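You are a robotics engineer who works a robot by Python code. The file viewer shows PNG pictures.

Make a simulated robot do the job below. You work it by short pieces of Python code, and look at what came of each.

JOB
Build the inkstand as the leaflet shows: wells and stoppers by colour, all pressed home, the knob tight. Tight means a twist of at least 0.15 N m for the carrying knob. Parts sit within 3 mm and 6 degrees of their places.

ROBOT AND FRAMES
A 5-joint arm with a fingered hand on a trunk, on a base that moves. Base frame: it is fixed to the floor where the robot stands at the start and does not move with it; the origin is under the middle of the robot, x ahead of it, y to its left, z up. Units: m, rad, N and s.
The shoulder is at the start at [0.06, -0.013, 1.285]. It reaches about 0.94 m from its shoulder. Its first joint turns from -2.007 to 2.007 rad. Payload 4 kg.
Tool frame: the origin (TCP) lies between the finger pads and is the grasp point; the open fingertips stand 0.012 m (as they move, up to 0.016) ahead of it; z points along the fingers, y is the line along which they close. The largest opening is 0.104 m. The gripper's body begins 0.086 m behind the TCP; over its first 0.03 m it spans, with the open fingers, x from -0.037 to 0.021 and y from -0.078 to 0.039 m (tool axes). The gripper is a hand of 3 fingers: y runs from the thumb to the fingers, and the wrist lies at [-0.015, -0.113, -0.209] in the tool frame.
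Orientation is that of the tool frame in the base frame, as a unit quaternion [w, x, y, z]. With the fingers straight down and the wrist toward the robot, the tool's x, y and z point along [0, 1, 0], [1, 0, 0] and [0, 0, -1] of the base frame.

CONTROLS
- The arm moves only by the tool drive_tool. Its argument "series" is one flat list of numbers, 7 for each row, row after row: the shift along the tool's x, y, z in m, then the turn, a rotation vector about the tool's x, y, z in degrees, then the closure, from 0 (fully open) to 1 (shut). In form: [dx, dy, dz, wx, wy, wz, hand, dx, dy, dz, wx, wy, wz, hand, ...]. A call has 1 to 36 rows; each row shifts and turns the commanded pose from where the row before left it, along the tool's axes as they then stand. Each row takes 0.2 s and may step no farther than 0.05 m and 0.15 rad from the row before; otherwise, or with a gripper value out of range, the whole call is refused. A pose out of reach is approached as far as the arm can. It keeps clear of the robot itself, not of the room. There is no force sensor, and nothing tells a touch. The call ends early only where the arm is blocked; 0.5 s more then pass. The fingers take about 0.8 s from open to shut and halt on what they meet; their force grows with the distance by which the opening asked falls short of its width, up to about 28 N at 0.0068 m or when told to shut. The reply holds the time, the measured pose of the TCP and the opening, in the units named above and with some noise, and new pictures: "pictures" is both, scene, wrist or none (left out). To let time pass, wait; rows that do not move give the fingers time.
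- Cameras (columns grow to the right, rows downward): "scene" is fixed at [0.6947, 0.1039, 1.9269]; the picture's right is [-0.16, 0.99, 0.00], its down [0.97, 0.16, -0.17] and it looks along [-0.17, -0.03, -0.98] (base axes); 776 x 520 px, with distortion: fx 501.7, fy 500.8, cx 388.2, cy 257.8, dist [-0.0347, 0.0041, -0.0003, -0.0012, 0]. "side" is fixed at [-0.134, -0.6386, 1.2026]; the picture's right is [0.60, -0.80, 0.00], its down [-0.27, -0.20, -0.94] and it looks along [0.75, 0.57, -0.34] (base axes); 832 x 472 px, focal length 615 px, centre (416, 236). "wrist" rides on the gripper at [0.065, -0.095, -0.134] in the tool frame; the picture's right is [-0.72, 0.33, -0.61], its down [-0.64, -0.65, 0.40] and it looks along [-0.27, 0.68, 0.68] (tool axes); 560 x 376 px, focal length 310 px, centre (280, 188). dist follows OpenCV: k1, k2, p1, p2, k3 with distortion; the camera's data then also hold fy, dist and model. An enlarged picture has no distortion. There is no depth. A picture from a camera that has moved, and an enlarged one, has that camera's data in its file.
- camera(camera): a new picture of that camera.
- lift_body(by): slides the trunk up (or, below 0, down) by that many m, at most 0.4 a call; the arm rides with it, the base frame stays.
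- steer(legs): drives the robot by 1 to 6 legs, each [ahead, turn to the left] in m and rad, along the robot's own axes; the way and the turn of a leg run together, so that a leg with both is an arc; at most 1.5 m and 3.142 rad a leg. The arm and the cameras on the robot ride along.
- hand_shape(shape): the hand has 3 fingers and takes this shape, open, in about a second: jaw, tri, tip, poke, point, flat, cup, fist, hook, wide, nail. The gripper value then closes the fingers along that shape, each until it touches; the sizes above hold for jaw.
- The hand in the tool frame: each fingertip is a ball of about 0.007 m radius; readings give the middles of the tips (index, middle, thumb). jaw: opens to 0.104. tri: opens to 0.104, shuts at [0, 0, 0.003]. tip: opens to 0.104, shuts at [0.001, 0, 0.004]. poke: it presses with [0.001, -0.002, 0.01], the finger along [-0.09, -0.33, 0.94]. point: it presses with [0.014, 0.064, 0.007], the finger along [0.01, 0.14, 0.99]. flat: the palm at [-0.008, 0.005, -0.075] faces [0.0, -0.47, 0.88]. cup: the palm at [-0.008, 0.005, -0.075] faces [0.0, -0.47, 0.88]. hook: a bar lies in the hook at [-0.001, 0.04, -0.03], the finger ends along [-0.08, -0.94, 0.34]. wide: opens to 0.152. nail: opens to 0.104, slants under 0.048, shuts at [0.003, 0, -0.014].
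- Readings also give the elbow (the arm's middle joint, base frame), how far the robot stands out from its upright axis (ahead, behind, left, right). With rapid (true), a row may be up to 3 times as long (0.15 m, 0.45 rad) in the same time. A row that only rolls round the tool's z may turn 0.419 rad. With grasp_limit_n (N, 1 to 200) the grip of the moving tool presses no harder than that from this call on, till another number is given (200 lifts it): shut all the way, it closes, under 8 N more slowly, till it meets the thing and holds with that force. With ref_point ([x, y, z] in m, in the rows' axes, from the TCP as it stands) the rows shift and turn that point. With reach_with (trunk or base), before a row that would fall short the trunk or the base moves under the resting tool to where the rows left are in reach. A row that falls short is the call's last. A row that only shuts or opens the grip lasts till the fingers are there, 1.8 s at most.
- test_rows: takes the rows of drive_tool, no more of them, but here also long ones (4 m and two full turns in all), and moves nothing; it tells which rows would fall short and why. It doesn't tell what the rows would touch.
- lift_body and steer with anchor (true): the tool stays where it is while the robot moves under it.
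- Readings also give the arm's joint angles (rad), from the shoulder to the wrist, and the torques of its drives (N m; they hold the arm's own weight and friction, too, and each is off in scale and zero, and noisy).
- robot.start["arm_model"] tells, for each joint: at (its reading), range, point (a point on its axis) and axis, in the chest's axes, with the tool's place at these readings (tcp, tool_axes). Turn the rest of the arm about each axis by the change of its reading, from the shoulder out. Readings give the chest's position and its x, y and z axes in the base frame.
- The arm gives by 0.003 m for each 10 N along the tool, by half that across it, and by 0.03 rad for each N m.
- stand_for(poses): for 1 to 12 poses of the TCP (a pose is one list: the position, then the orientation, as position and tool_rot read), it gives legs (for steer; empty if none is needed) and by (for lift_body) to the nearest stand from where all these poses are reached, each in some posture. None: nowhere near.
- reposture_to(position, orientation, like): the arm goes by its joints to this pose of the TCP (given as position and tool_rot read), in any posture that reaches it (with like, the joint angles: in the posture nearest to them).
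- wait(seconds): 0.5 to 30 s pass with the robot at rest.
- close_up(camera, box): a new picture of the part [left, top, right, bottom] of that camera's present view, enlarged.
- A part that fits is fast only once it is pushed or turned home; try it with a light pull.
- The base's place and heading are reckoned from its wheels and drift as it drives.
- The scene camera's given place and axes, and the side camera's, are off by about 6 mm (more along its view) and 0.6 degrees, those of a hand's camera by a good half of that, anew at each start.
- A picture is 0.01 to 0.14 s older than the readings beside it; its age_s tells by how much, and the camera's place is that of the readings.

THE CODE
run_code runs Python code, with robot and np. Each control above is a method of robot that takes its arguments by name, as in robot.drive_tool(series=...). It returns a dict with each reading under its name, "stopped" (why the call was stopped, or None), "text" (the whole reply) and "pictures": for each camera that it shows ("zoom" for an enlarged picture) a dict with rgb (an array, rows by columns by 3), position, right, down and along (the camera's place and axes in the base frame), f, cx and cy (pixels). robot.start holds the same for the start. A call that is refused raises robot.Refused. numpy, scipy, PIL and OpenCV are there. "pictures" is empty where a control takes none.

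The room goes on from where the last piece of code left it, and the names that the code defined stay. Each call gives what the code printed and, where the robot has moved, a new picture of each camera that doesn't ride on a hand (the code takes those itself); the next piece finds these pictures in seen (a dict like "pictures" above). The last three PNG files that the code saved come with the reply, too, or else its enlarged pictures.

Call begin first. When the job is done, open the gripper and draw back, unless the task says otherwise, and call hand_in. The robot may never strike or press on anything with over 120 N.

Request:
begin()

```text
The code runs in /workdir/runs/start0.
clock: 0.0
position: [0.3492, 0.0273, 0.6157]
tool_rot: [0.291, 0.612, 0.629, 0.381]
finger_gap: 0.1035
shape: jaw
fingertips: [[0.0059, 0.0583, 0.0026], [-0.0106, 0.0585, 0.0044], [0.0004, -0.0588, 0.0024]]
joint angles: [-0.072, 2.588, 0.0, 0.918, 0.0, -2.007, 0.101]
joint torques: [0.95, -6.26, 0.04, 0.81, 0.17, -1.11, 0.07]
elbow: [0.2067, 0.0002, 0.9779]
trunk travel left (down, up): [-0.798, 0.192]
robot x, y, heading: [-0.0027, -0.0107, 0.0]
stands out: [0.396, 0.286, 0.326, 0.326]
chest position: [0.0003, -0.0128, 1.2853]
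chest axes: [[1.0, 0.0008, 0.0], [-0.0008, 1.0, -0.0001], [0.0, 0.0001, 1.0]]
at 0 s; pictures: scene, side
```

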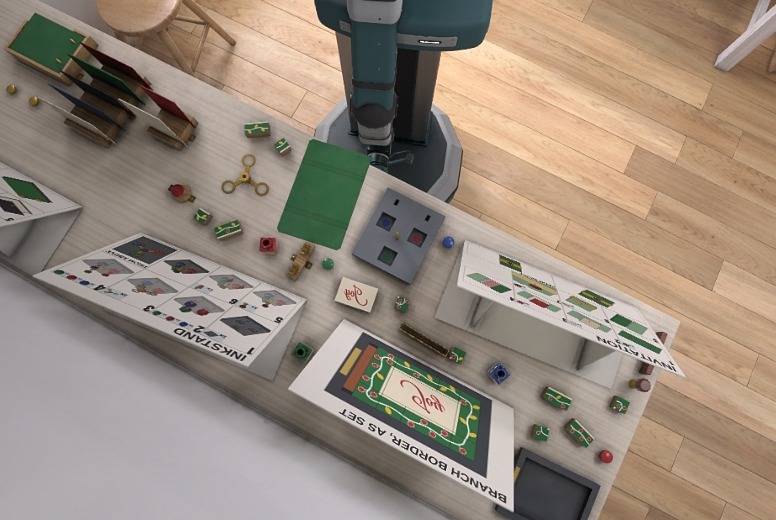

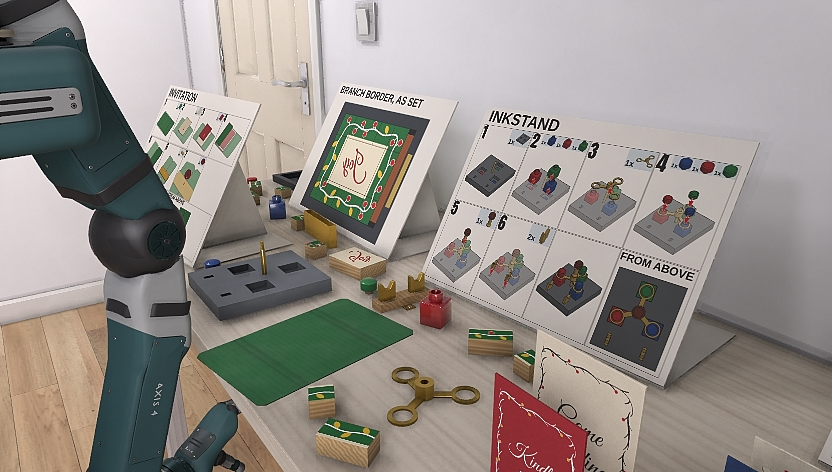

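```python
from PIL import Image
import cv2, json
print(robot.start.keys())
print(robot.start['arm_model'])
for k,v in robot.start['pictures'].items():
    print(k,{a:b for a,b in v.items() if a!='rgb'})
def save(p,name):
    Image.fromarray(np.asarray(p['rgb']).astype(np.uint8)).save(name)
def zoom(cam,box,name):
    r=robot.close_up(camera=cam,box=box)
    p=r['pictures']['zoom']; save(p,name); return p
zoom('side',[430,100,760,390],'a.png')
zoom('side',[440,115,610,225],'b.png')
zoom('side',[580,135,750,260],'c.png')
```

```text
dict_keys(['stopped', 'text', 'clock', 'position', 'tool_rot', 'finger_gap', 'shape', 'fingertips', 'joint angles', 'joint torques', 'elbow', 'trunk travel left (down, up)', 'robot x, y, heading', 'stands out', 'chest position', 'chest axes', 'pictures', 'arm_model'])
{'at': [-0.07156, 2.58902, 0.0, 0.91804, 0.0, -2.00765, 0.10053], 'range': [[-1.95477, 1.95477], [-0.31416, 2.70526], [0.0, 0.0], [0.03491, 2.56563], [0.0, 0.0], [-2.00713, 2.00713], [-3.00197, 3.00197]], 'point': [[0.06, -0.0001, -0.0999], [0.06, -0.0001, 0.0001], [0.1133, 0.0037, -0.0866], [0.206, 0.0104, -0.3084], [0.2003, 0.01, -0.4277], [0.1143, 0.0038, -0.653], [0.184, 0.0088, -0.648]], 'axis': [[0.0, 0.0001, -1.0], [-0.0714, 0.9974, 0.0001], [0.0, 0.0, 0.0], [-0.0714, 0.9974, 0.0001], [0.0, 0.0, 0.0], [-0.0714, 0.9974, 0.0001], [0.9949, 0.0713, 0.0714]], 'slides': [False, False, False, False, False, False, False], 'tcp': [0.3496, 0.0393, -0.6697], 'tool_axes': [[-0.0782, 0.9919, 0.1001], [0.5479, -0.0411, 0.8355], [0.8329, 0.1202, -0.5403]]}
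scene {'position': array([0.6947, 0.1039, 1.9269]), 'right': array([-0.1581,  0.9874,  0.    ]), 'down': array([ 0.9723,  0.1557, -0.1745]), 'along': array([-0.1723, -0.0276, -0.9847]), 'f': 501.7, 'cx': 388.2, 'cy': 257.8, 'fy': 500.8, 'dist': array([-0.0347,  0.0041, -0.0003, -0.0012,  0.    ]), 'model': 'radial', 'age_s': 0.141}
wrist {'position': array([0.1812, 0.0793, 0.6153]), 'right': array([-0.2736, -0.8004,  0.5333]), 'down': array([ 0.0278, -0.5609, -0.8274]), 'along': array([ 0.9614, -0.2115,  0.1757]), 'f': 309.8, 'cx': 280.0, 'cy': 188.0, 'age_s': 0.114}
side {'position': array([-0.134 , -0.6386,  1.2026]), 'right': array([ 0.6003, -0.7998,  0.    ]), 'down': array([-0.2683, -0.2014, -0.942 ]), 'along': array([ 0.7534,  0.5655, -0.3355]), 'f': 615.3, 'cx': 416.0, 'cy': 236.0, 'age_s': 0.11}
at 0 s; pictures: a.png, b.png, c.png
```

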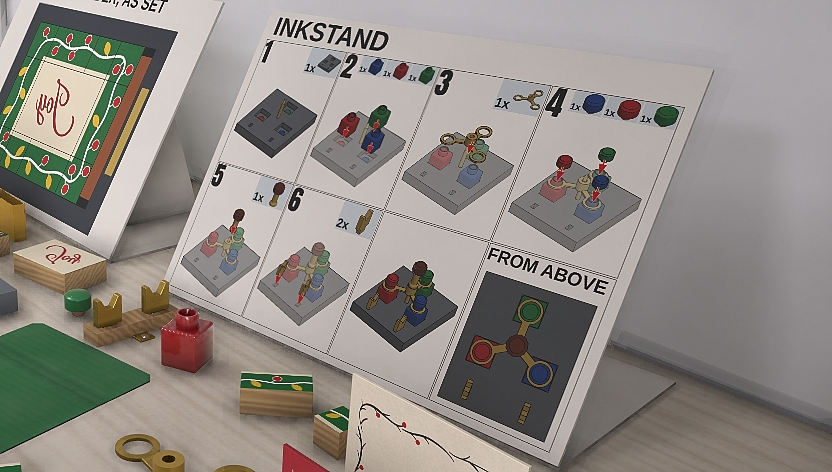

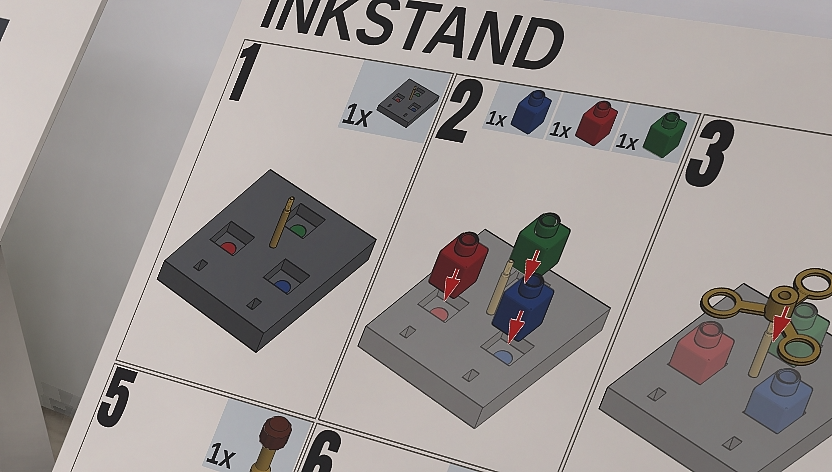

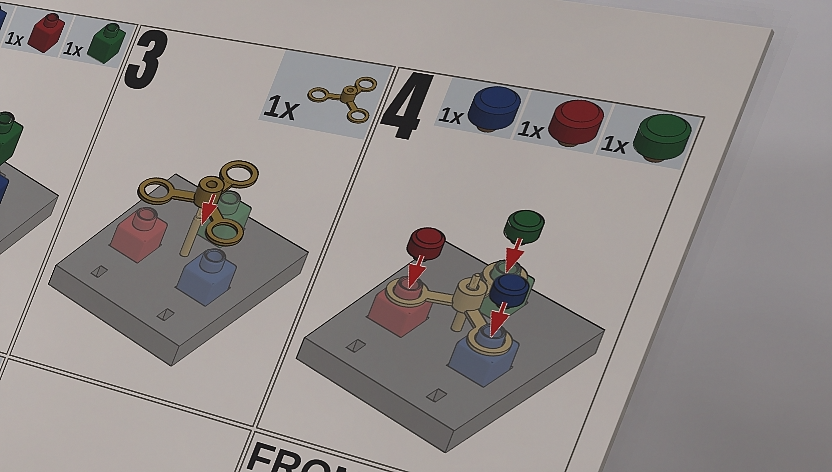

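```python
zoom('side',[425,195,565,305],'a.png')
zoom('side',[510,230,710,375],'b.png')
zoom('side',[180,220,480,440],'c.png')
```

```text
at 0 s; pictures: a.png, b.png, c.png
```

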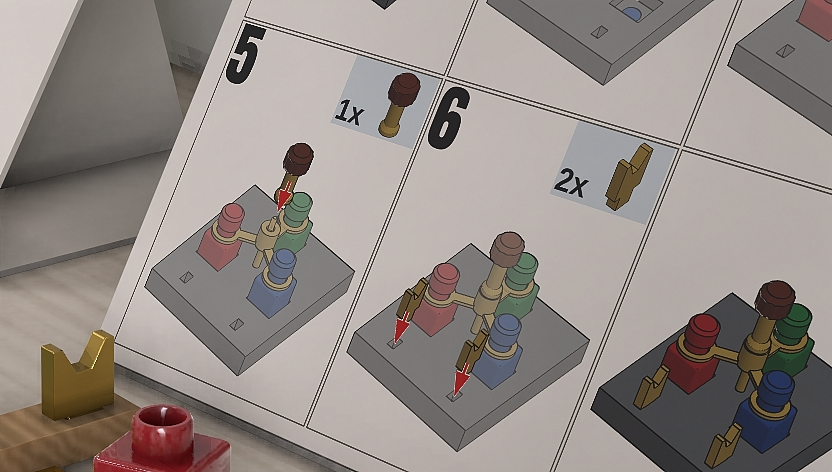

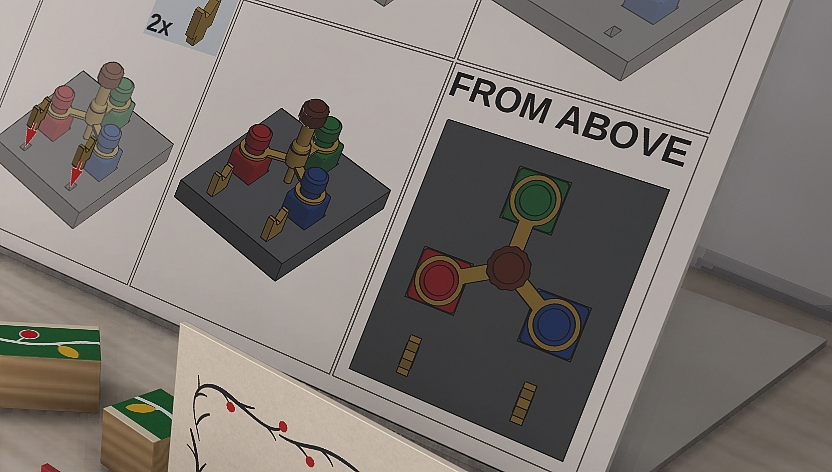

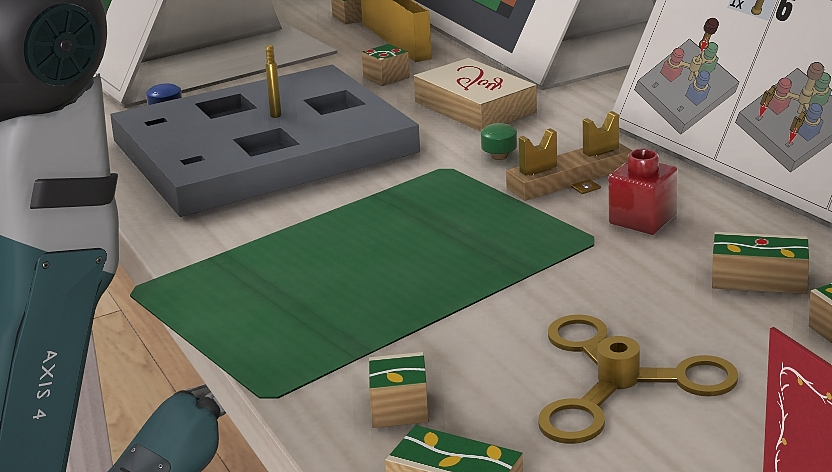

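```python
zoom('scene',[150,110,370,290],'a.png')
zoom('scene',[280,170,500,370],'b.png')
zoom('scene',[470,300,700,500],'c.png')
```

```text
at 0 s; pictures: a.png, b.png, c.png
```

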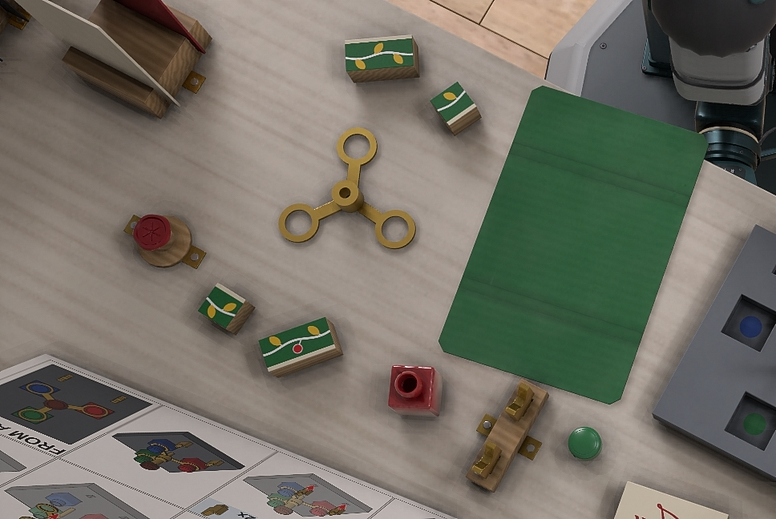

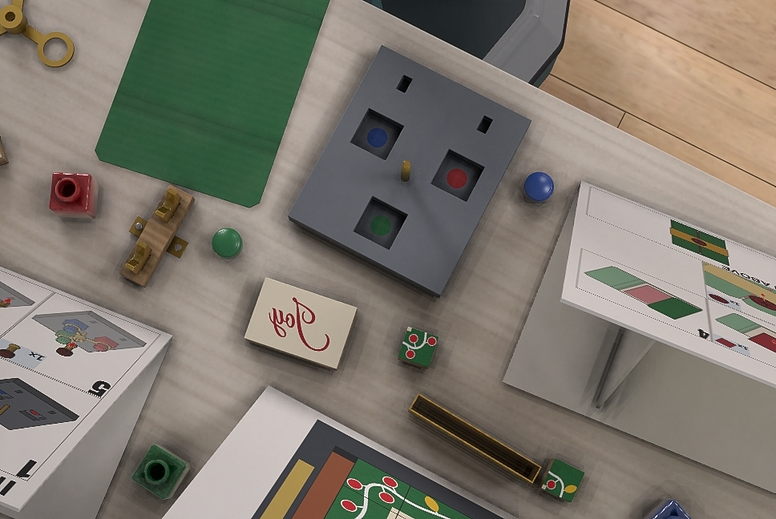

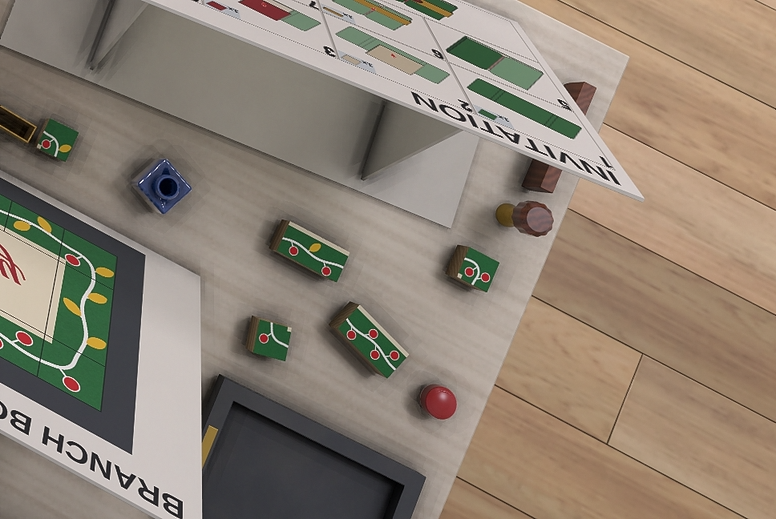

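```python
from scipy.spatial.transform import Rotation as Rot
from scipy.optimize import least_squares
np.set_printoptions(precision=4,suppress=True,linewidth=150)
SC=robot.start['pictures']['scene']; SD=robot.start['pictures']['side']
def ray(p,uv):
    u,v=uv
    f=p['f']; fy=p.get('fy',f)
    if 'dist' in p and p['dist'] is not None:
        K=np.array([[f,0,p['cx']],[0,fy,p['cy']],[0,0,1.]])
        x,y=cv2.undistortPoints(np.array([[[u,v]]],float),K,np.array(p['dist'],float))[0,0]
    else:
        x=(u-p['cx'])/f; y=(v-p['cy'])/fy
    d=x*np.array(p['right'])+y*np.array(p['down'])+np.array(p['along'])
    return np.array(p['position'],float), d/np.linalg.norm(d)
def proj(p,X):
    X=np.atleast_2d(X)-np.array(p['position'])
    z=X@p['along']; x=X@p['right']/z; y=X@p['down']/z
    if 'dist' in p and p['dist'] is not None:
        k1,k2,p1,p2,k3=p['dist']; r2=x*x+y*y; k=1+k1*r2+k2*r2*r2+k3*r2**3
        x,y=x*k+2*p1*x*y+p2*(r2+2*x*x), y*k+p1*(r2+2*y*y)+2*p2*x*y
    return np.squeeze(np.stack([p['f']*x+p['cx'],p.get('fy',p['f'])*y+p['cy']],-1))
def onz(p,uv,z):
    o,d=ray(p,uv); return o+d*(z-o[2])/d[2]
def tri(obs):
    A=np.zeros((3,3)); b=np.zeros(3); rs=[]
    for p,uv in obs:
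        o,d=ray(p,uv); M=np.eye(3)-np.outer(d,d); A+=M; b+=M@o; rs.append((o,M))
    X=np.linalg.solve(A,b)
    return X,[round(float(np.linalg.norm(M@(X-o))),4) for o,M in rs]
zs=zoom('side',[180,220,480,440],'a.png'); z1=zoom('scene',[150,110,370,290],'b.png'); z2=zoom('scene',[280,170,500,370],'c.png')
print({a:b for a,b in zs.items() if a!='rgb'})
print('hub',tri([(zs,(618,347)),(z1,(345,193))]))
print('ring',tri([(zs,(571,419)),(z1,(357,146))]))
print('ring',tri([(zs,(707,374)),(z1,(299,222))]))
print('ring',tri([(zs,(578,330)),(z1,(395,229))]))
print('red neck',tri([(zs,(643,156)),(z1,(408,382))]))
print('green stop',tri([(zs,(498,131)),(z1,(584,442))]))
print('plate',tri([(zs,(176,187)),(z2,(382,45))]))
print('plate',tri([(zs,(420,124)),(z2,(289,216))]))
print('plate',tri([(zs,(333,64)),(z2,(440,297))]))
print('plate',tri([(zs,(112,113)),(z2,(531,120))]))
print('post',tri([(zs,(269,47)),(z2,(406,177))]))
print('card',tri([(zs,(132,294)),(z1,(707,141))]))
print('card',tri([(zs,(594,241)),(z1,(440,343))]))
print('card',tri([(zs,(258,397)),(z1,(542,86))]))
```

```text
{'position': array([-0.134 , -0.6386,  1.2026]), 'right': array([ 0.6003, -0.7998,  0.    ]), 'down': array([-0.2683, -0.2014, -0.942 ]), 'along': array([ 0.7534,  0.5655, -0.3355]), 'f': 1320.0, 'cx': 600.5, 'cy': 34.3, 'age_s': 0.11}
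hub (array([ 0.359 , -0.2858,  0.8106]), [0.0045, 0.0045])
ring (array([ 0.3123, -0.2904,  0.7941]), [0.0045, 0.0045])
ring (array([ 0.3855, -0.3242,  0.795 ]), [0.0035, 0.0035])
ring (array([ 0.3781, -0.2441,  0.7955]), [0.0046, 0.0046])
red neck (array([ 0.5102, -0.1952,  0.8409]), [0.0045, 0.0045])
green stop (array([ 0.5296, -0.0551,  0.8145]), [0.0063, 0.0063])
plate (array([0.3307, 0.0502, 0.8155]), [0.0074, 0.0074])
plate (array([ 0.4993, -0.0055,  0.8174]), [0.0057, 0.0057])
plate (array([0.5468, 0.1363, 0.8169]), [0.0078, 0.0078])
plate (array([0.3778, 0.1913, 0.816 ]), [0.0076, 0.0076])
post (array([0.455 , 0.0938, 0.8675]), [0.0113, 0.0113])
card (array([ 0.2568, -0.0033,  0.7894]), [0.0074, 0.0074])
card (array([ 0.4666, -0.1886,  0.7956]), [0.0048, 0.0048])
card (array([ 0.2324, -0.148 ,  0.7916]), [0.0068, 0.0068])
at 0 s; pictures: a.png, b.png, c.png
```

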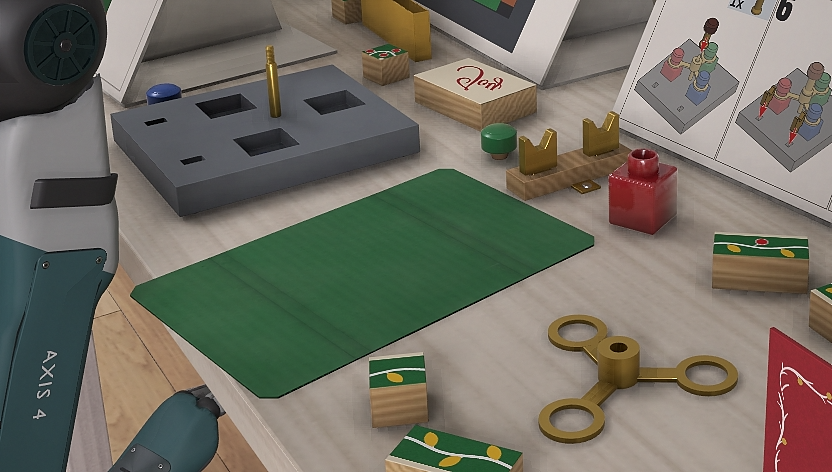

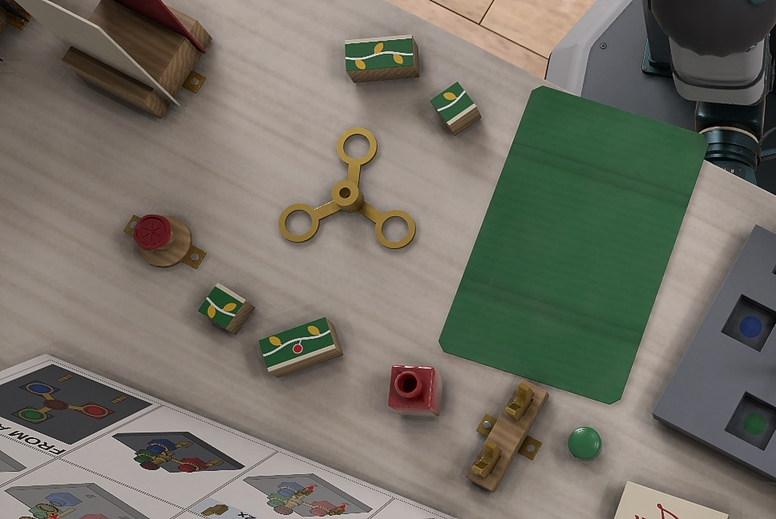

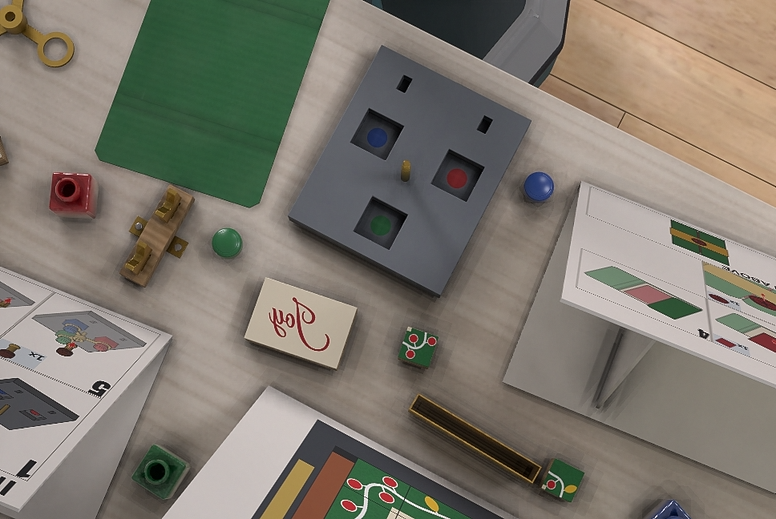

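```python
r=robot.camera(camera='wrist'); save(r['pictures']['wrist'],'a.png')
def ortho(p,z,xr,yr,res=0.001,grid=0.1):
    # image: up = +x, left = +y
    xs=np.arange(xr[1],xr[0],-res); ys=np.arange(yr[1],yr[0],-res)
    X,Y=np.meshgrid(xs,ys,indexing='ij')
    uv=proj(p,np.stack([X.ravel(),Y.ravel(),np.full(X.size,z)],1)).reshape(X.shape+(2,)).astype(np.float32)
    im=cv2.remap(np.asarray(p['rgb']).astype(np.uint8),uv[...,0],uv[...,1],cv2.INTER_CUBIC)
    im=np.ascontiguousarray(im)
    if grid:
        for x in np.arange(np.ceil(xr[0]/grid)*grid,xr[1],grid):
            i=int(round((xr[1]-x)/res)); cv2.line(im,(0,i),(12,i),(255,0,0),1); cv2.putText(im,'%.2f'%x,(14,i+4),0,0.4,(255,0,0),1)
            for y in np.arange(np.ceil(yr[0]/grid)*grid,yr[1],grid):
                j=int(round((yr[1]-y)/res)); cv2.drawMarker(im,(j,i),(255,0,0),cv2.MARKER_CROSS,5,1)
        for y in np.arange(np.ceil(yr[0]/grid)*grid,yr[1],grid):
            j=int(round((yr[1]-y)/res)); cv2.putText(im,'%.2f'%y,(j-15,12),0,0.4,(255,0,0),1)
    return im
im=ortho(SC,0.79,(-0.2,1.1),(-0.9,1.0),0.0016)
Image.fromarray(im).save('b.png')
zoom('side',[130,140,400,300],'c.png')
pts={'red well':((268,244),0.82),'green well':((302,351),0.82),'blue well':((498,373),0.82),'g stop':((328,263),.81),'b stop':((448,242),.81),'r stop':((606,457),.81),'knob':((632,384),.79),'rest':((301,260),.81)}
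for k,(uv,z) in pts.items(): print(k,onz(SC,uv,z))
for uv in [(100,38),(250,100),(450,205),(680,320),(620,455),(0,258),(440,512)]: print('edge',onz(SC,uv,0.79))
```

```text
red well [ 0.5126 -0.1997  0.82  ]
green well [ 0.7341 -0.0794  0.82  ]
blue well [0.7137 0.3474 0.82  ]
g stop [ 0.5325 -0.0597  0.81  ]
b stop [0.4416 0.2012 0.81  ]
r stop [0.8536 0.6014 0.81  ]
knob [0.6924 0.6539 0.79  ]
rest [ 0.5354 -0.1212  0.81  ]
edge [ 0.0509 -0.7394  0.79  ]
edge [ 0.1608 -0.3243  0.79  ]
edge [0.3483 0.1954 0.79  ]
edge [0.5331 0.7529 0.79  ]
edge [0.8477 0.6406 0.79  ]
edge [ 0.6401 -0.8252  0.79  ]
edge [1.0224 0.2685 0.79  ]
at 0 s; pictures: a.png, b.png, c.png
```

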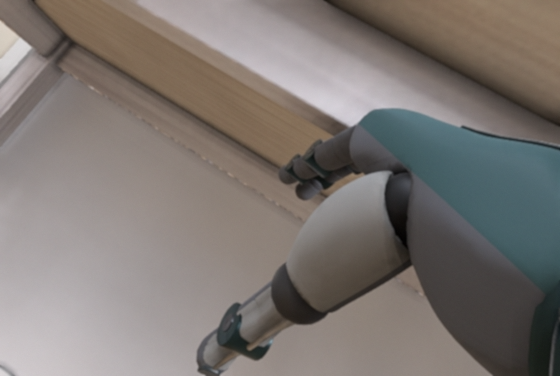

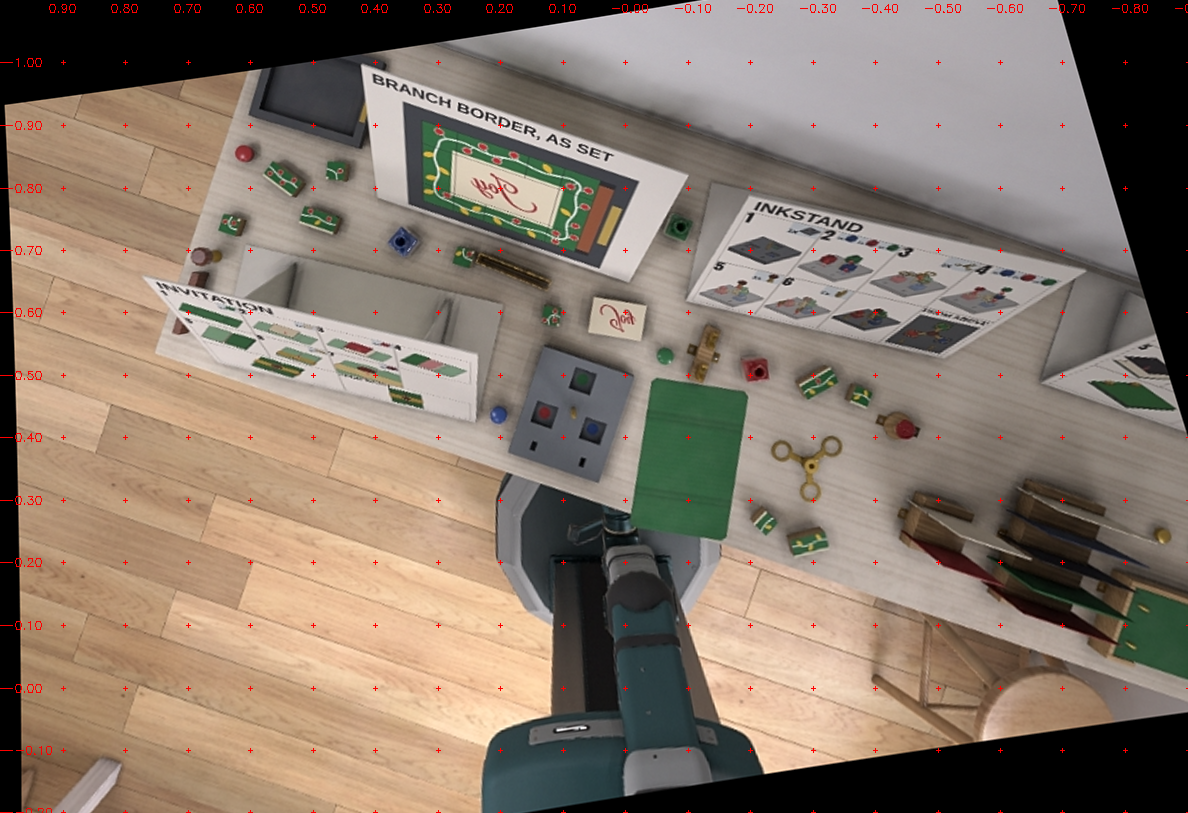

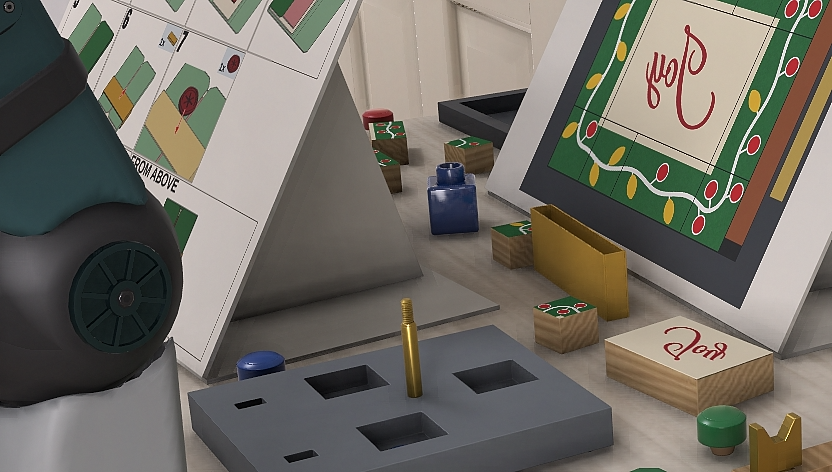

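```python
AM=robot.start['arm_model']
JI=[0,1,3,5,6]
Q0=np.array(AM['at'])[JI]; PT=np.array(AM['point'])[JI]; AX=np.array(AM['axis'])[JI]; AX=AX/np.linalg.norm(AX,axis=1)[:,None]
RNG=np.array(AM['range'])[JI]
def orth(R):
    u,s,vt=np.linalg.svd(R); return u@vt
T0=np.eye(4); T0[:3,:3]=orth(np.array(AM['tool_axes']).T); T0[:3,3]=AM['tcp']
def rotT(p,a,t):
    T=np.eye(4); R=Rot.from_rotvec(a*t).as_matrix(); T[:3,:3]=R; T[:3,3]=p-R@p; return T
def fk(q,allj=False):
    T=np.eye(4); ps=[]
    for i in range(5):
        ps.append((T@np.append(PT[i],1))[:3]); T=T@rotT(PT[i],AX[i],q[i]-Q0[i])
    return (T@T0,ps) if allj else T@T0
def q2R(q): return Rot.from_quat([q[1],q[2],q[3],q[0]]).as_matrix()
def R2q(R):
    x,y,z,w=Rot.from_matrix(R).as_quat(); return [float(w),float(x),float(y),float(z)]
def mkT(R,p):
    T=np.eye(4); T[:3,:3]=R; T[:3,3]=p; return T
def toolT(r): return mkT(q2R(r['tool_rot']),r['position'])
def chestT(r): return mkT(orth(np.array(r['chest axes']).T),r['chest position'])
def qof(r): return np.array(r['joint angles'])[JI]
T,ps=fk(np.array([0,0,0,0,0.]),True); print(T,np.array(ps))
print('roll axis in tool',T0[:3,:3].T@AX[4],'wrist in tool',(np.linalg.inv(T0)@np.append(PT[3],1)),(np.linalg.inv(T0)@np.append(PT[4],1)))
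th=np.radians(-17.9); EU=np.array([np.cos(th),np.sin(th),0]); EV=np.array([-np.sin(th),np.cos(th),0])
def uvz(X): return np.array([X@EU,X@EV,X[2]])
def xyz(u,v,z): return u*EU+v*EV+np.array([0,0,z])
for n,a,b in [('ink TL',(490,111),(250,365)),('ink TR',(758,141),(32,277)),('ink BL',(424,287),(306,298)),('ink BR',(663,387),(142,233)),('br TL',(341,84),(512,511)),('br TR',(459,100),(289,388)),('br BR',(388,258),(346,319)),('inv TL',(169,86),(685,375)),('inv TR',(261,103),(449,286)),('inv BR',(194,266),(466,241))]:
    X,e=tri([(SD,a),(SC,b)]); print(n,X,uvz(X),e)
for i in range(4):
    r=robot.wait(seconds=0.5); print(r['position'],r['tool_rot'],r['joint angles'],r['robot x, y, heading'],r['chest position'])
print(r['text'])
```

```text
[[ 0.0002 -0.7986  0.6018  0.0953]
 [ 1.      0.0001 -0.0002  0.0149]
 [ 0.0001  0.6018  0.7986  0.9297]
 [ 0.      0.      0.      1.    ]] [[ 0.06   -0.0001 -0.0999]
 [ 0.06   -0.0001  0.0001]
 [ 0.0973 -0.0001  0.3395]
 [ 0.06   -0.0002  0.6942]
 [ 0.06   -0.0002  0.7643]]
roll axis in tool [0.0001 0.6019 0.7986] wrist in tool [-0.0151 -0.1135 -0.2093  1.    ] [-0.0151 -0.0714 -0.1533  1.    ]
ink TL [ 0.7619 -0.1215  1.0566] [0.7624 0.1185 1.0566] [0.0021, 0.0021]
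ink TR [ 0.6768 -0.5303  1.0668] [ 0.807  -0.2966  1.0668] [0.0012, 0.0012]
ink BL [ 0.6149 -0.0963  0.7847] [0.6148 0.0974 0.7847] [0.0027, 0.0027]
ink BR [ 0.5295 -0.5001  0.7983] [ 0.6575 -0.3131  0.7983] [0.0009, 0.0009]
br TL [0.9189 0.353  1.0584] [0.766  0.6183 1.0584] [0.0099, 0.0099]
br TR [ 0.7868 -0.0457  1.0665] [0.7628 0.1983 1.0665] [0.0035, 0.0035]
br BR [0.6472 0.0045 0.8016] [0.6145 0.2032 0.8016] [0.0041, 0.0041]
inv TL [0.6561 0.623  1.056 ] [0.4329 0.7945 1.056 ] [0.0099, 0.0099]
inv TR [0.5658 0.2002 1.0626] [0.4769 0.3644 1.0626] [0.0131, 0.0131]
inv BR [0.424  0.2474 0.7985] [0.3274 0.3658 0.7985] [0.0074, 0.0074]
[0.3493, 0.0273, 0.6157] [0.291, 0.612, 0.629, 0.381] [-0.072, 2.588, 0.0, 0.918, 0.0, -2.007, 0.101] [-0.0027, -0.0107, 0.0] [0.0003, -0.0128, 1.2853]
[0.3492, 0.0273, 0.6157] [0.291, 0.612, 0.629, 0.381] [-0.072, 2.588, 0.0, 0.918, 0.0, -2.007, 0.101] [-0.0027, -0.0107, 0.0] [0.0003, -0.0128, 1.2853]
[0.3492, 0.0273, 0.6157] [0.291, 0.612, 0.629, 0.381] [-0.072, 2.588, 0.0, 0.918, 0.0, -2.007, 0.101] [-0.0027, -0.0107, 0.0] [0.0003, -0.0128, 1.2853]
[0.3492, 0.0273, 0.6157] [0.291, 0.612, 0.629, 0.381] [-0.072, 2.588, 0.0, 0.918, 0.0, -2.007, 0.101] [-0.0027, -0.0107, 0.0] [0.0003, -0.0128, 1.2853]
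clock: 2.0
position: [0.3492, 0.0273, 0.6157]
tool_rot: [0.291, 0.612, 0.629, 0.381]
finger_gap: 0.1035
shape: jaw
fingertips: [[0.0059, 0.0583, 0.0026], [-0.0106, 0.0585, 0.0044], [0.0004, -0.0588, 0.0024]]
joint angles: [-0.072, 2.588, 0.0, 0.918, 0.0, -2.007, 0.101]
joint torques: [0.96, -6.45, 0.13, 0.68, 0.13, -1.11, 0.03]
elbow: [0.2067, 0.0002, 0.9779]
trunk travel left (down, up): [-0.798, 0.192]
robot x, y, heading: [-0.0027, -0.0107, 0.0]
stands out: [0.396, 0.286, 0.326, 0.326]
chest position: [0.0003, -0.0128, 1.2853]
chest axes: [[1.0, 0.0008, 0.0], [-0.0008, 1.0, -0.0001], [0.0, 0.0001, 1.0]]
at 2 s; pictures: scene, side
```

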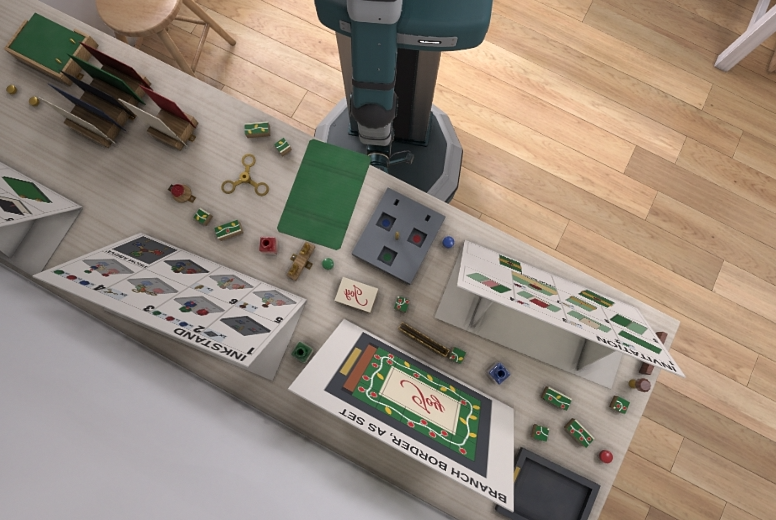

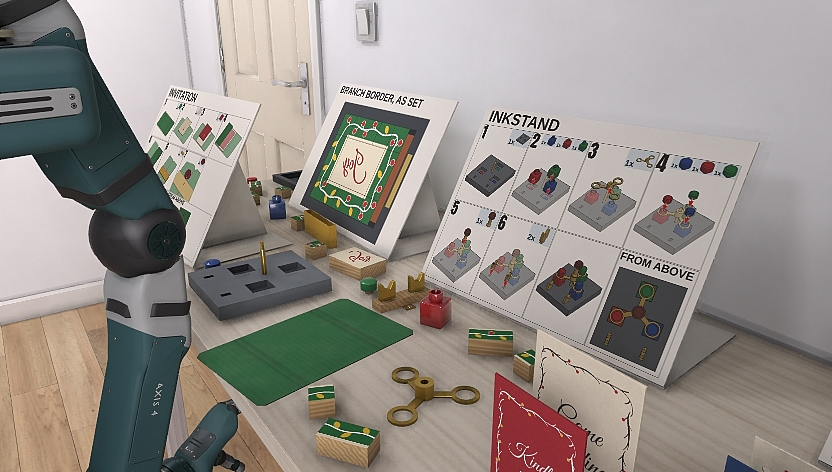

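```python
def show(r):
    print('t',r['clock'],'stop',r['stopped'],'p',r['position'],'q',r['tool_rot'],'gap',r['finger_gap'],'J',qof(r),'base',r['robot x, y, heading'],'chest',r['chest position'],'tq',np.array(r['joint torques'])[JI])
for uv in [(235,45),(193,70),(718,66)]: X=onz(SC,uv,0); print(X,uvz(X))
X=onz(SC,(130,10),0.46); print(X,uvz(X))
r=robot.steer(legs=[[-0.35,0]]); show(r); print(r['text'])
```

```text
[-0.4493 -0.739   0.    ] [-0.2004 -0.8413  0.    ]
[-0.308  -0.8897  0.    ] [-0.0196 -0.9413  0.    ]
[-0.6902  1.3132  0.    ] [-1.0604  1.0375  0.    ]
[-0.251  -0.9123  0.46  ] [ 0.0416 -0.9452  0.46  ]
t 4.3 stop None p [0.0043, 0.0286, 0.6155] q [0.29, 0.609, 0.632, 0.383] gap 0.1035 J [-0.072  2.588  0.918 -2.007  0.101] base [-0.3391, -0.0171, 0.016] chest [-0.3435, -0.0175, 1.2854] tq [ 0.67 -6.43  0.84 -1.09  0.03]
clock: 4.3
position: [0.0043, 0.0286, 0.6155]
tool_rot: [0.29, 0.609, 0.632, 0.383]
finger_gap: 0.1035
shape: jaw
fingertips: [[0.0059, 0.0583, 0.0026], [-0.0106, 0.0585, 0.0044], [0.0004, -0.0588, 0.0024]]
joint angles: [-0.072, 2.588, 0.0, 0.918, 0.0, -2.007, 0.101]
joint torques: [0.67, -6.43, 0.1, 0.84, 0.14, -1.09, 0.03]
elbow: [-0.1417, -0.0022, 0.9738]
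trunk travel left (down, up): [-0.798, 0.192]
robot x, y, heading: [-0.3391, -0.0171, 0.016]
stands out: [0.397, 0.286, 0.326, 0.326]
chest position: [-0.3435, -0.0175, 1.2854]
chest axes: [[0.9999, 0.0146, -0.0005], [-0.0146, 0.9999, -0.0001], [0.0005, 0.0001, 1.0]]
at 4 s; pictures: scene, side
```

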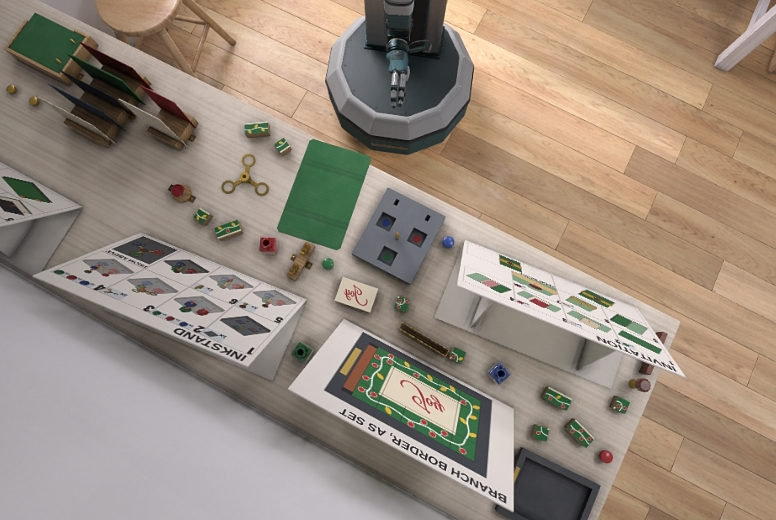

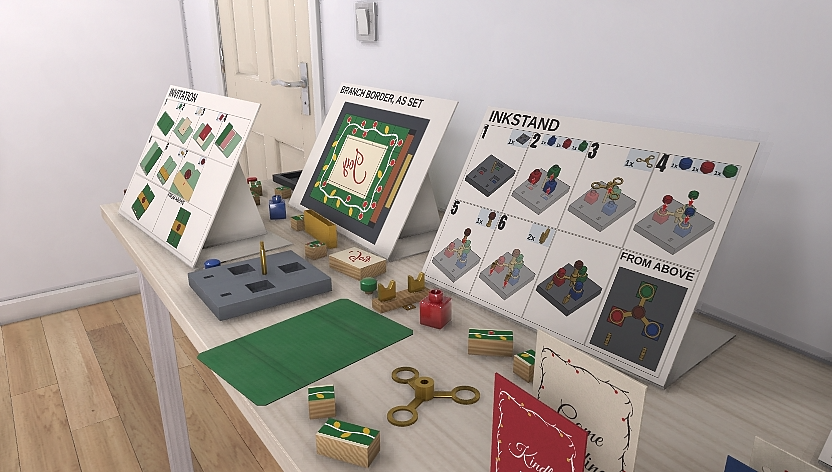

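```python
REF={'scene':seen['scene'],'side':seen['side']}
def zc(cam,X,half=None,mag=6):
    p=SC if cam=='scene' else SD
    W,H=(776,520) if cam=='scene' else (832,472)
    u,v=proj(p,np.array(X,float)); w=W/mag; h=H/mag
    l=min(max(u-w/2,0),W-w); t=min(max(v-h/2,0),H-h)
    return robot.close_up(camera=cam,box=[float(l),float(t),float(l+w),float(t+h)])['pictures']['zoom']
def crop(p,X,n=100,s=3):
    u,v=proj(p,np.array(X,float)); 
    M=np.array([[s,0,-(u-n)*s],[0,s,-(v-n)*s]],float)
    return cv2.warpAffine(np.asarray(p['rgb']).astype(np.uint8),M,(int(2*n*s),int(2*n*s)),flags=cv2.INTER_CUBIC)
def orthoUV(p,z,c,half,res=0.0002,grid=0.01):
    us=np.arange(c[0]+half,c[0]-half,-res); vs=np.arange(c[1]+half,c[1]-half,-res)
    U,V=np.meshgrid(us,vs,indexing='ij')
    X=U.reshape(-1,1)*EU+V.reshape(-1,1)*EV+np.array([0,0,z])
    uv=proj(p,X).reshape(U.shape+(2,)).astype(np.float32)
    im=np.ascontiguousarray(cv2.remap(np.asarray(p['rgb']).astype(np.uint8),uv[...,0],uv[...,1],cv2.INTER_CUBIC))
    if grid:
        for u in np.arange(np.ceil((c[0]-half)/grid)*grid,c[0]+half,grid):
            i=int(round((c[0]+half-u)/res)); cv2.putText(im,'%.2f'%u,(0,i+4),0,0.35,(255,255,0),1)
            for v in np.arange(np.ceil((c[1]-half)/grid)*grid,c[1]+half,grid):
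                j=int(round((c[1]+half-v)/res)); cv2.circle(im,(j,i),1,(255,255,0),-1)
        for v in np.arange(np.ceil((c[1]-half)/grid)*grid,c[1]+half,grid):
            j=int(round((c[1]+half-v)/res)); cv2.putText(im,'%.2f'%v,(j-14,10),0,0.35,(255,255,0),1)
    return im
def sv(im,name): Image.fromarray(np.ascontiguousarray(im)).save(name)
def gam(im,g=0.6): return (255*(im/255.)**g).astype(np.uint8)
W0={'red':[0.5126,-0.1997,0.83],'green':[0.7341,-0.0794,0.83],'blue':[0.7137,0.3474,0.83]}
ims=[]
for k,X in W0.items():
    p=zc('scene',X); REF[k]=p; ims.append(gam(orthoUV(p,0.83,uvz(np.array(X)),0.04)))
sv(np.hstack(ims),'a.png')
p=zc('scene',[0.44,0.09,0.815],mag=4.5); REF['plate']=p; sv(gam(orthoUV(p,0.816,uvz(np.array([0.44,0.09,0.815])),0.11,0.00025)),'b.png')
ims=[]
for X in [[0.5126,-0.1997,0.815],[0.5325,-0.06,0.80],[0.535,-0.121,0.81]]:
    p=zc('side',X); ims.append(crop(p,X,140,1.5))
sv(np.hstack(ims),'c.png')
```

```text
at 4 s; pictures: a.png, b.png, c.png
```

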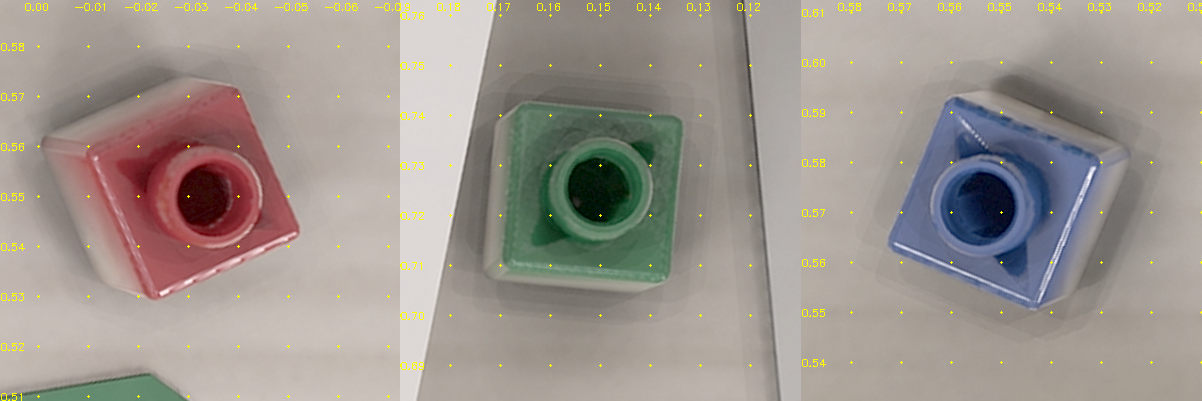

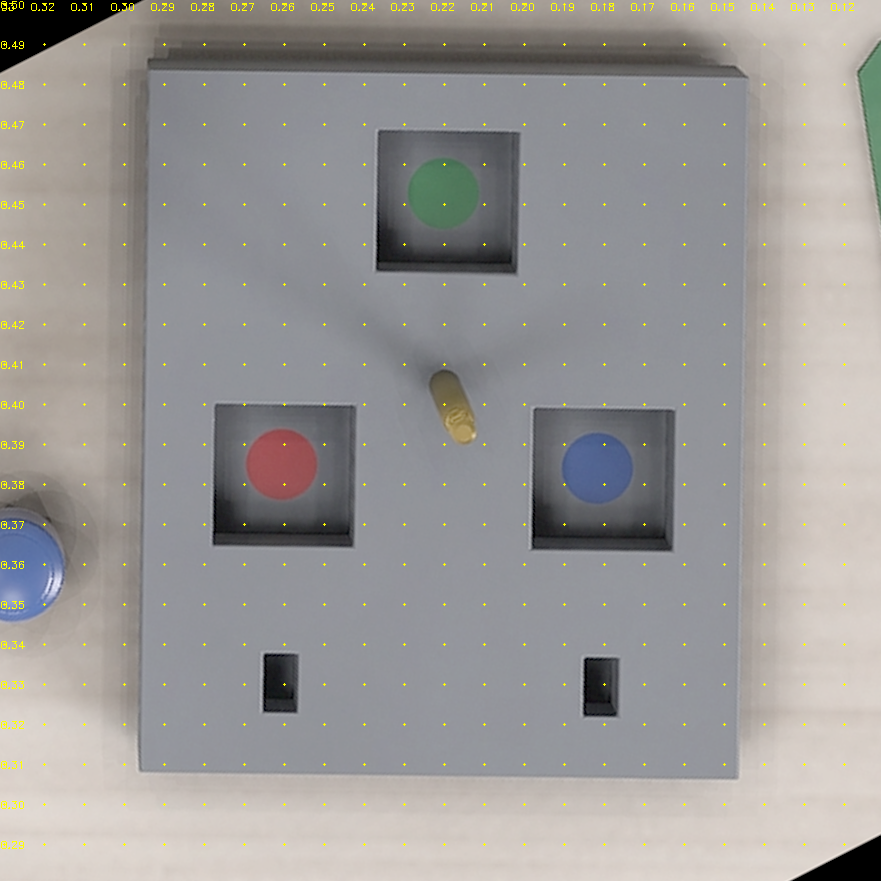

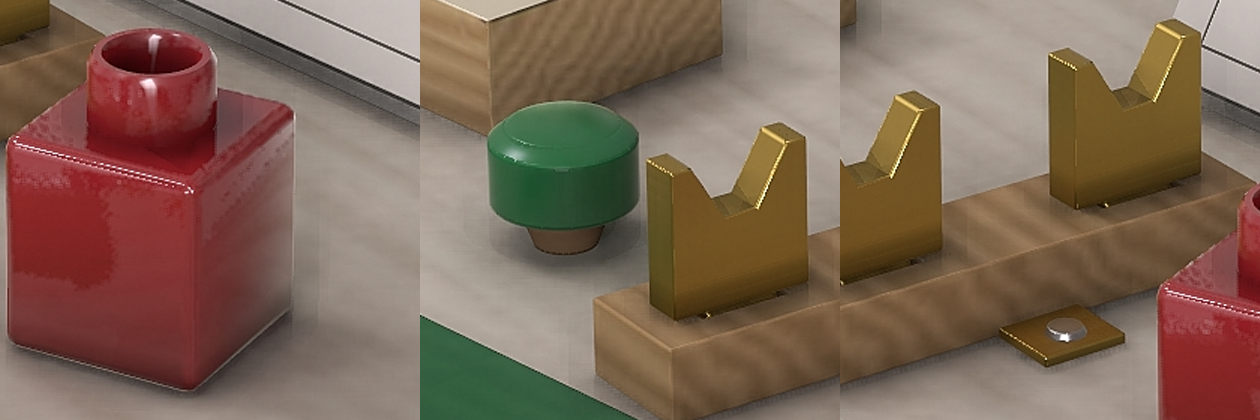

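```python
TH0=np.pi-np.arctan2(0.6019,0.7986)   # pitch sum for fingers straight down
S={'r':r,'grip':0.0}
LOG=[]
def upd(r):
    S['r']=r; LOG.append({k:v for k,v in r.items() if k not in('pictures','text')}); return r
def ik(p,th=TH0,roll=0.0,C=None,q0=None):
    C=chestT(S['r']) if C is None else C
    pc=(np.linalg.inv(C)@np.append(p,1))[:3]
    if q0 is None: x0=np.array([-np.arctan2(pc[1],pc[0]-0.06),1.2,1.3])
    else: x0=np.array(q0[:3])
    f=lambda x: fk([x[0],x[1],x[2],th-x[1]-x[2],roll])[:3,3]-pc
    s=least_squares(f,x0,xtol=1e-12,ftol=1e-12)
    x=s.x; q=np.array([x[0],x[1],x[2],th-x[1]-x[2],roll])
    ok=np.linalg.norm(s.fun)<1e-4 and np.all(q>RNG[:,0]+0.01) and np.all(q<RNG[:,1]-0.01)
    return q,ok
def rows_from(Ts,Tc,grips):
    out=[]
    for T,g in zip(Ts,grips):
        D=np.linalg.inv(Tc)@T
        out+=list(D[:3,3])+list(np.degrees(Rot.from_matrix(D[:3,:3]).as_rotvec()))+[g]; Tc=T
    return [float(x) for x in out]
def jpath(qa,qb,step=0.04,ang=0.12):
    n=1
    while True:
        qs=[qa+(qb-qa)*i/n for i in range(n+1)]; Ts=[fk(q) for q in qs]
        ok=all(np.linalg.norm(Ts[i+1][:3,3]-Ts[i][:3,3])<step and Rot.from_matrix(Ts[i][:3,:3].T@Ts[i+1][:3,:3]).magnitude()<ang for i in range(n))
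        if ok: return qs[1:]
        n+=1
r=upd(robot.lift_body(by=0.12)); show(r)
C=chestT(r); print('model err',(C@fk(qof(r)))[:3,3]-r['position'])
qb,ok=ik(np.array([0.10,0.0,1.12])); print(qb,ok)
qs=jpath(qof(r),qb); 
for q in qs[::2]: print((C@fk(q))[:3,3],q)
ser=rows_from([C@fk(q) for q in qs],toolT(r),[0]*len(qs))
print(len(qs)); print(robot.test_rows(series=ser)['text'])
```

```text
t 6.3 stop None p [0.0052, 0.0278, 0.7354] q [0.289, 0.608, 0.633, 0.383] gap 0.1035 J [-0.072  2.592  0.911 -2.005  0.101] base [-0.3389, -0.0171, 0.016] chest [-0.3435, -0.0175, 1.4063] tq [ 0.92 -6.62  0.88 -1.2   0.02]
model err [ 0.0007 -0.001   0.0007]
[ 0.0096  0.5323  2.5288 -0.5655  0.    ] True
[0.0454 0.0286 0.7391] [-0.0677  2.4836  0.9961 -1.9292  0.0957]
[0.116  0.0305 0.7559] [-0.0591  2.2668  1.1664 -1.7777  0.0851]
[0.1731 0.0304 0.7857] [-0.0505  2.05    1.3367 -1.6262  0.0744]
[0.2146 0.0284 0.8259] [-0.0419  1.8332  1.507  -1.4746  0.0638]
[0.2389 0.0249 0.8739] [-0.0334  1.6164  1.6773 -1.3231  0.0532]
[0.2452 0.0203 0.9265] [-0.0248  1.3996  1.8476 -1.1716  0.0425]
[0.2333 0.015  0.9805] [-0.0162  1.1828  2.0179 -1.0201  0.0319]
[0.2041 0.0096 1.0327] [-0.0076  0.966   2.1882 -0.8685  0.0213]
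[0.1589 0.0044 1.0801] [ 0.001   0.7492  2.3585 -0.717   0.0106]
[ 0.1  -0.    1.12] [ 0.0096  0.5323  2.5288 -0.5655  0.    ]
19
every row is in reach
fingertips at the last pose, as now bent (base frame): [[0.157, 0.006, 1.117], [0.158, -0.011, 1.116], [0.04, 0.0, 1.118]]
at 6 s; pictures: scene, side
```

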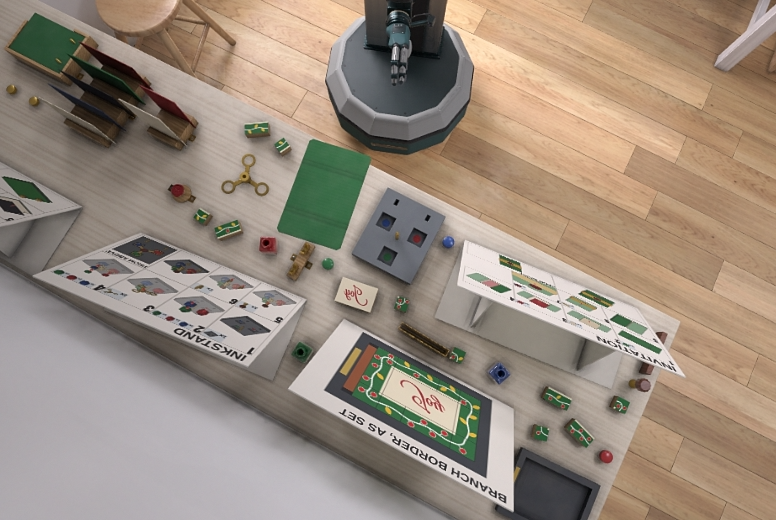

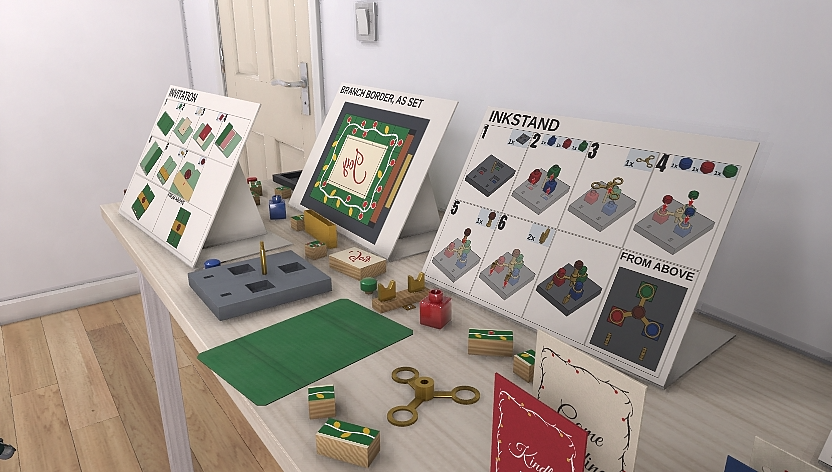

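```python
def par(q): return q[1]+q[2]+q[3],q[4]
def lpath(pa,tha,ra,pb,thb,rb,step=0.03,ang=0.1,q0=None,C=None):
    n=int(max(1,np.ceil(np.linalg.norm(pb-pa)/step),np.ceil((abs(thb-tha)+abs(rb-ra))/ang)))
    while True:
        qs=[]; q=q0
        for i in range(n+1):
            s=i/n; q,ok=ik(pa+(pb-pa)*s,tha+(thb-tha)*s,ra+(rb-ra)*s,q0=q,C=C)
            if not ok and i>0: raise Exception('unreachable at %.2f %s'%(s,q))
            qs.append(q)
        Ts=[fk(q) for q in qs]
        if all(Rot.from_matrix(Ts[i][:3,:3].T@Ts[i+1][:3,:3]).magnitude()<0.13 for i in range(n)): return qs[1:]
        n+=1
r=S['r']; C=chestT(r); q=qof(r); tha,ra=par(q)
qs=lpath(np.array(r['position']),tha,ra,np.array([0.14,0.0,1.10]),TH0,0,q0=q)
for q in qs[::2]: print((C@fk(q))[:3,3],q)
Ts=[C@fk(q) for q in qs]
r=upd(robot.drive_tool(series=rows_from(Ts,toolT(r),[0]*len(qs)))); show(r)
print(Ts[-1]); print(toolT(r)); print(qs[-1])
r2=robot.camera(camera='wrist'); save(r2['pictures']['wrist'],'a.png')
```

```text
Traceback (most recent call last):
  File "code10", line 14, in <module>
    qs=lpath(np.array(r['position']),tha,ra,np.array([0.14,0.0,1.10]),TH0,0,q0=q)
  File "code10", line 8, in lpath
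    if not ok and i>0: raise Exception('unreachable at %.2f %s'%(s,q))
                       ^^^^^^^^^^^^^^^^^^^^^^^^^^^^^^^^^^^^^^^^^^^^^^^
Exception: unreachable at 0.08 [-0.0664  2.4089  1.2194 -2.0535  0.0932]
at 6 s; pictures: none, as the robot has not moved
```

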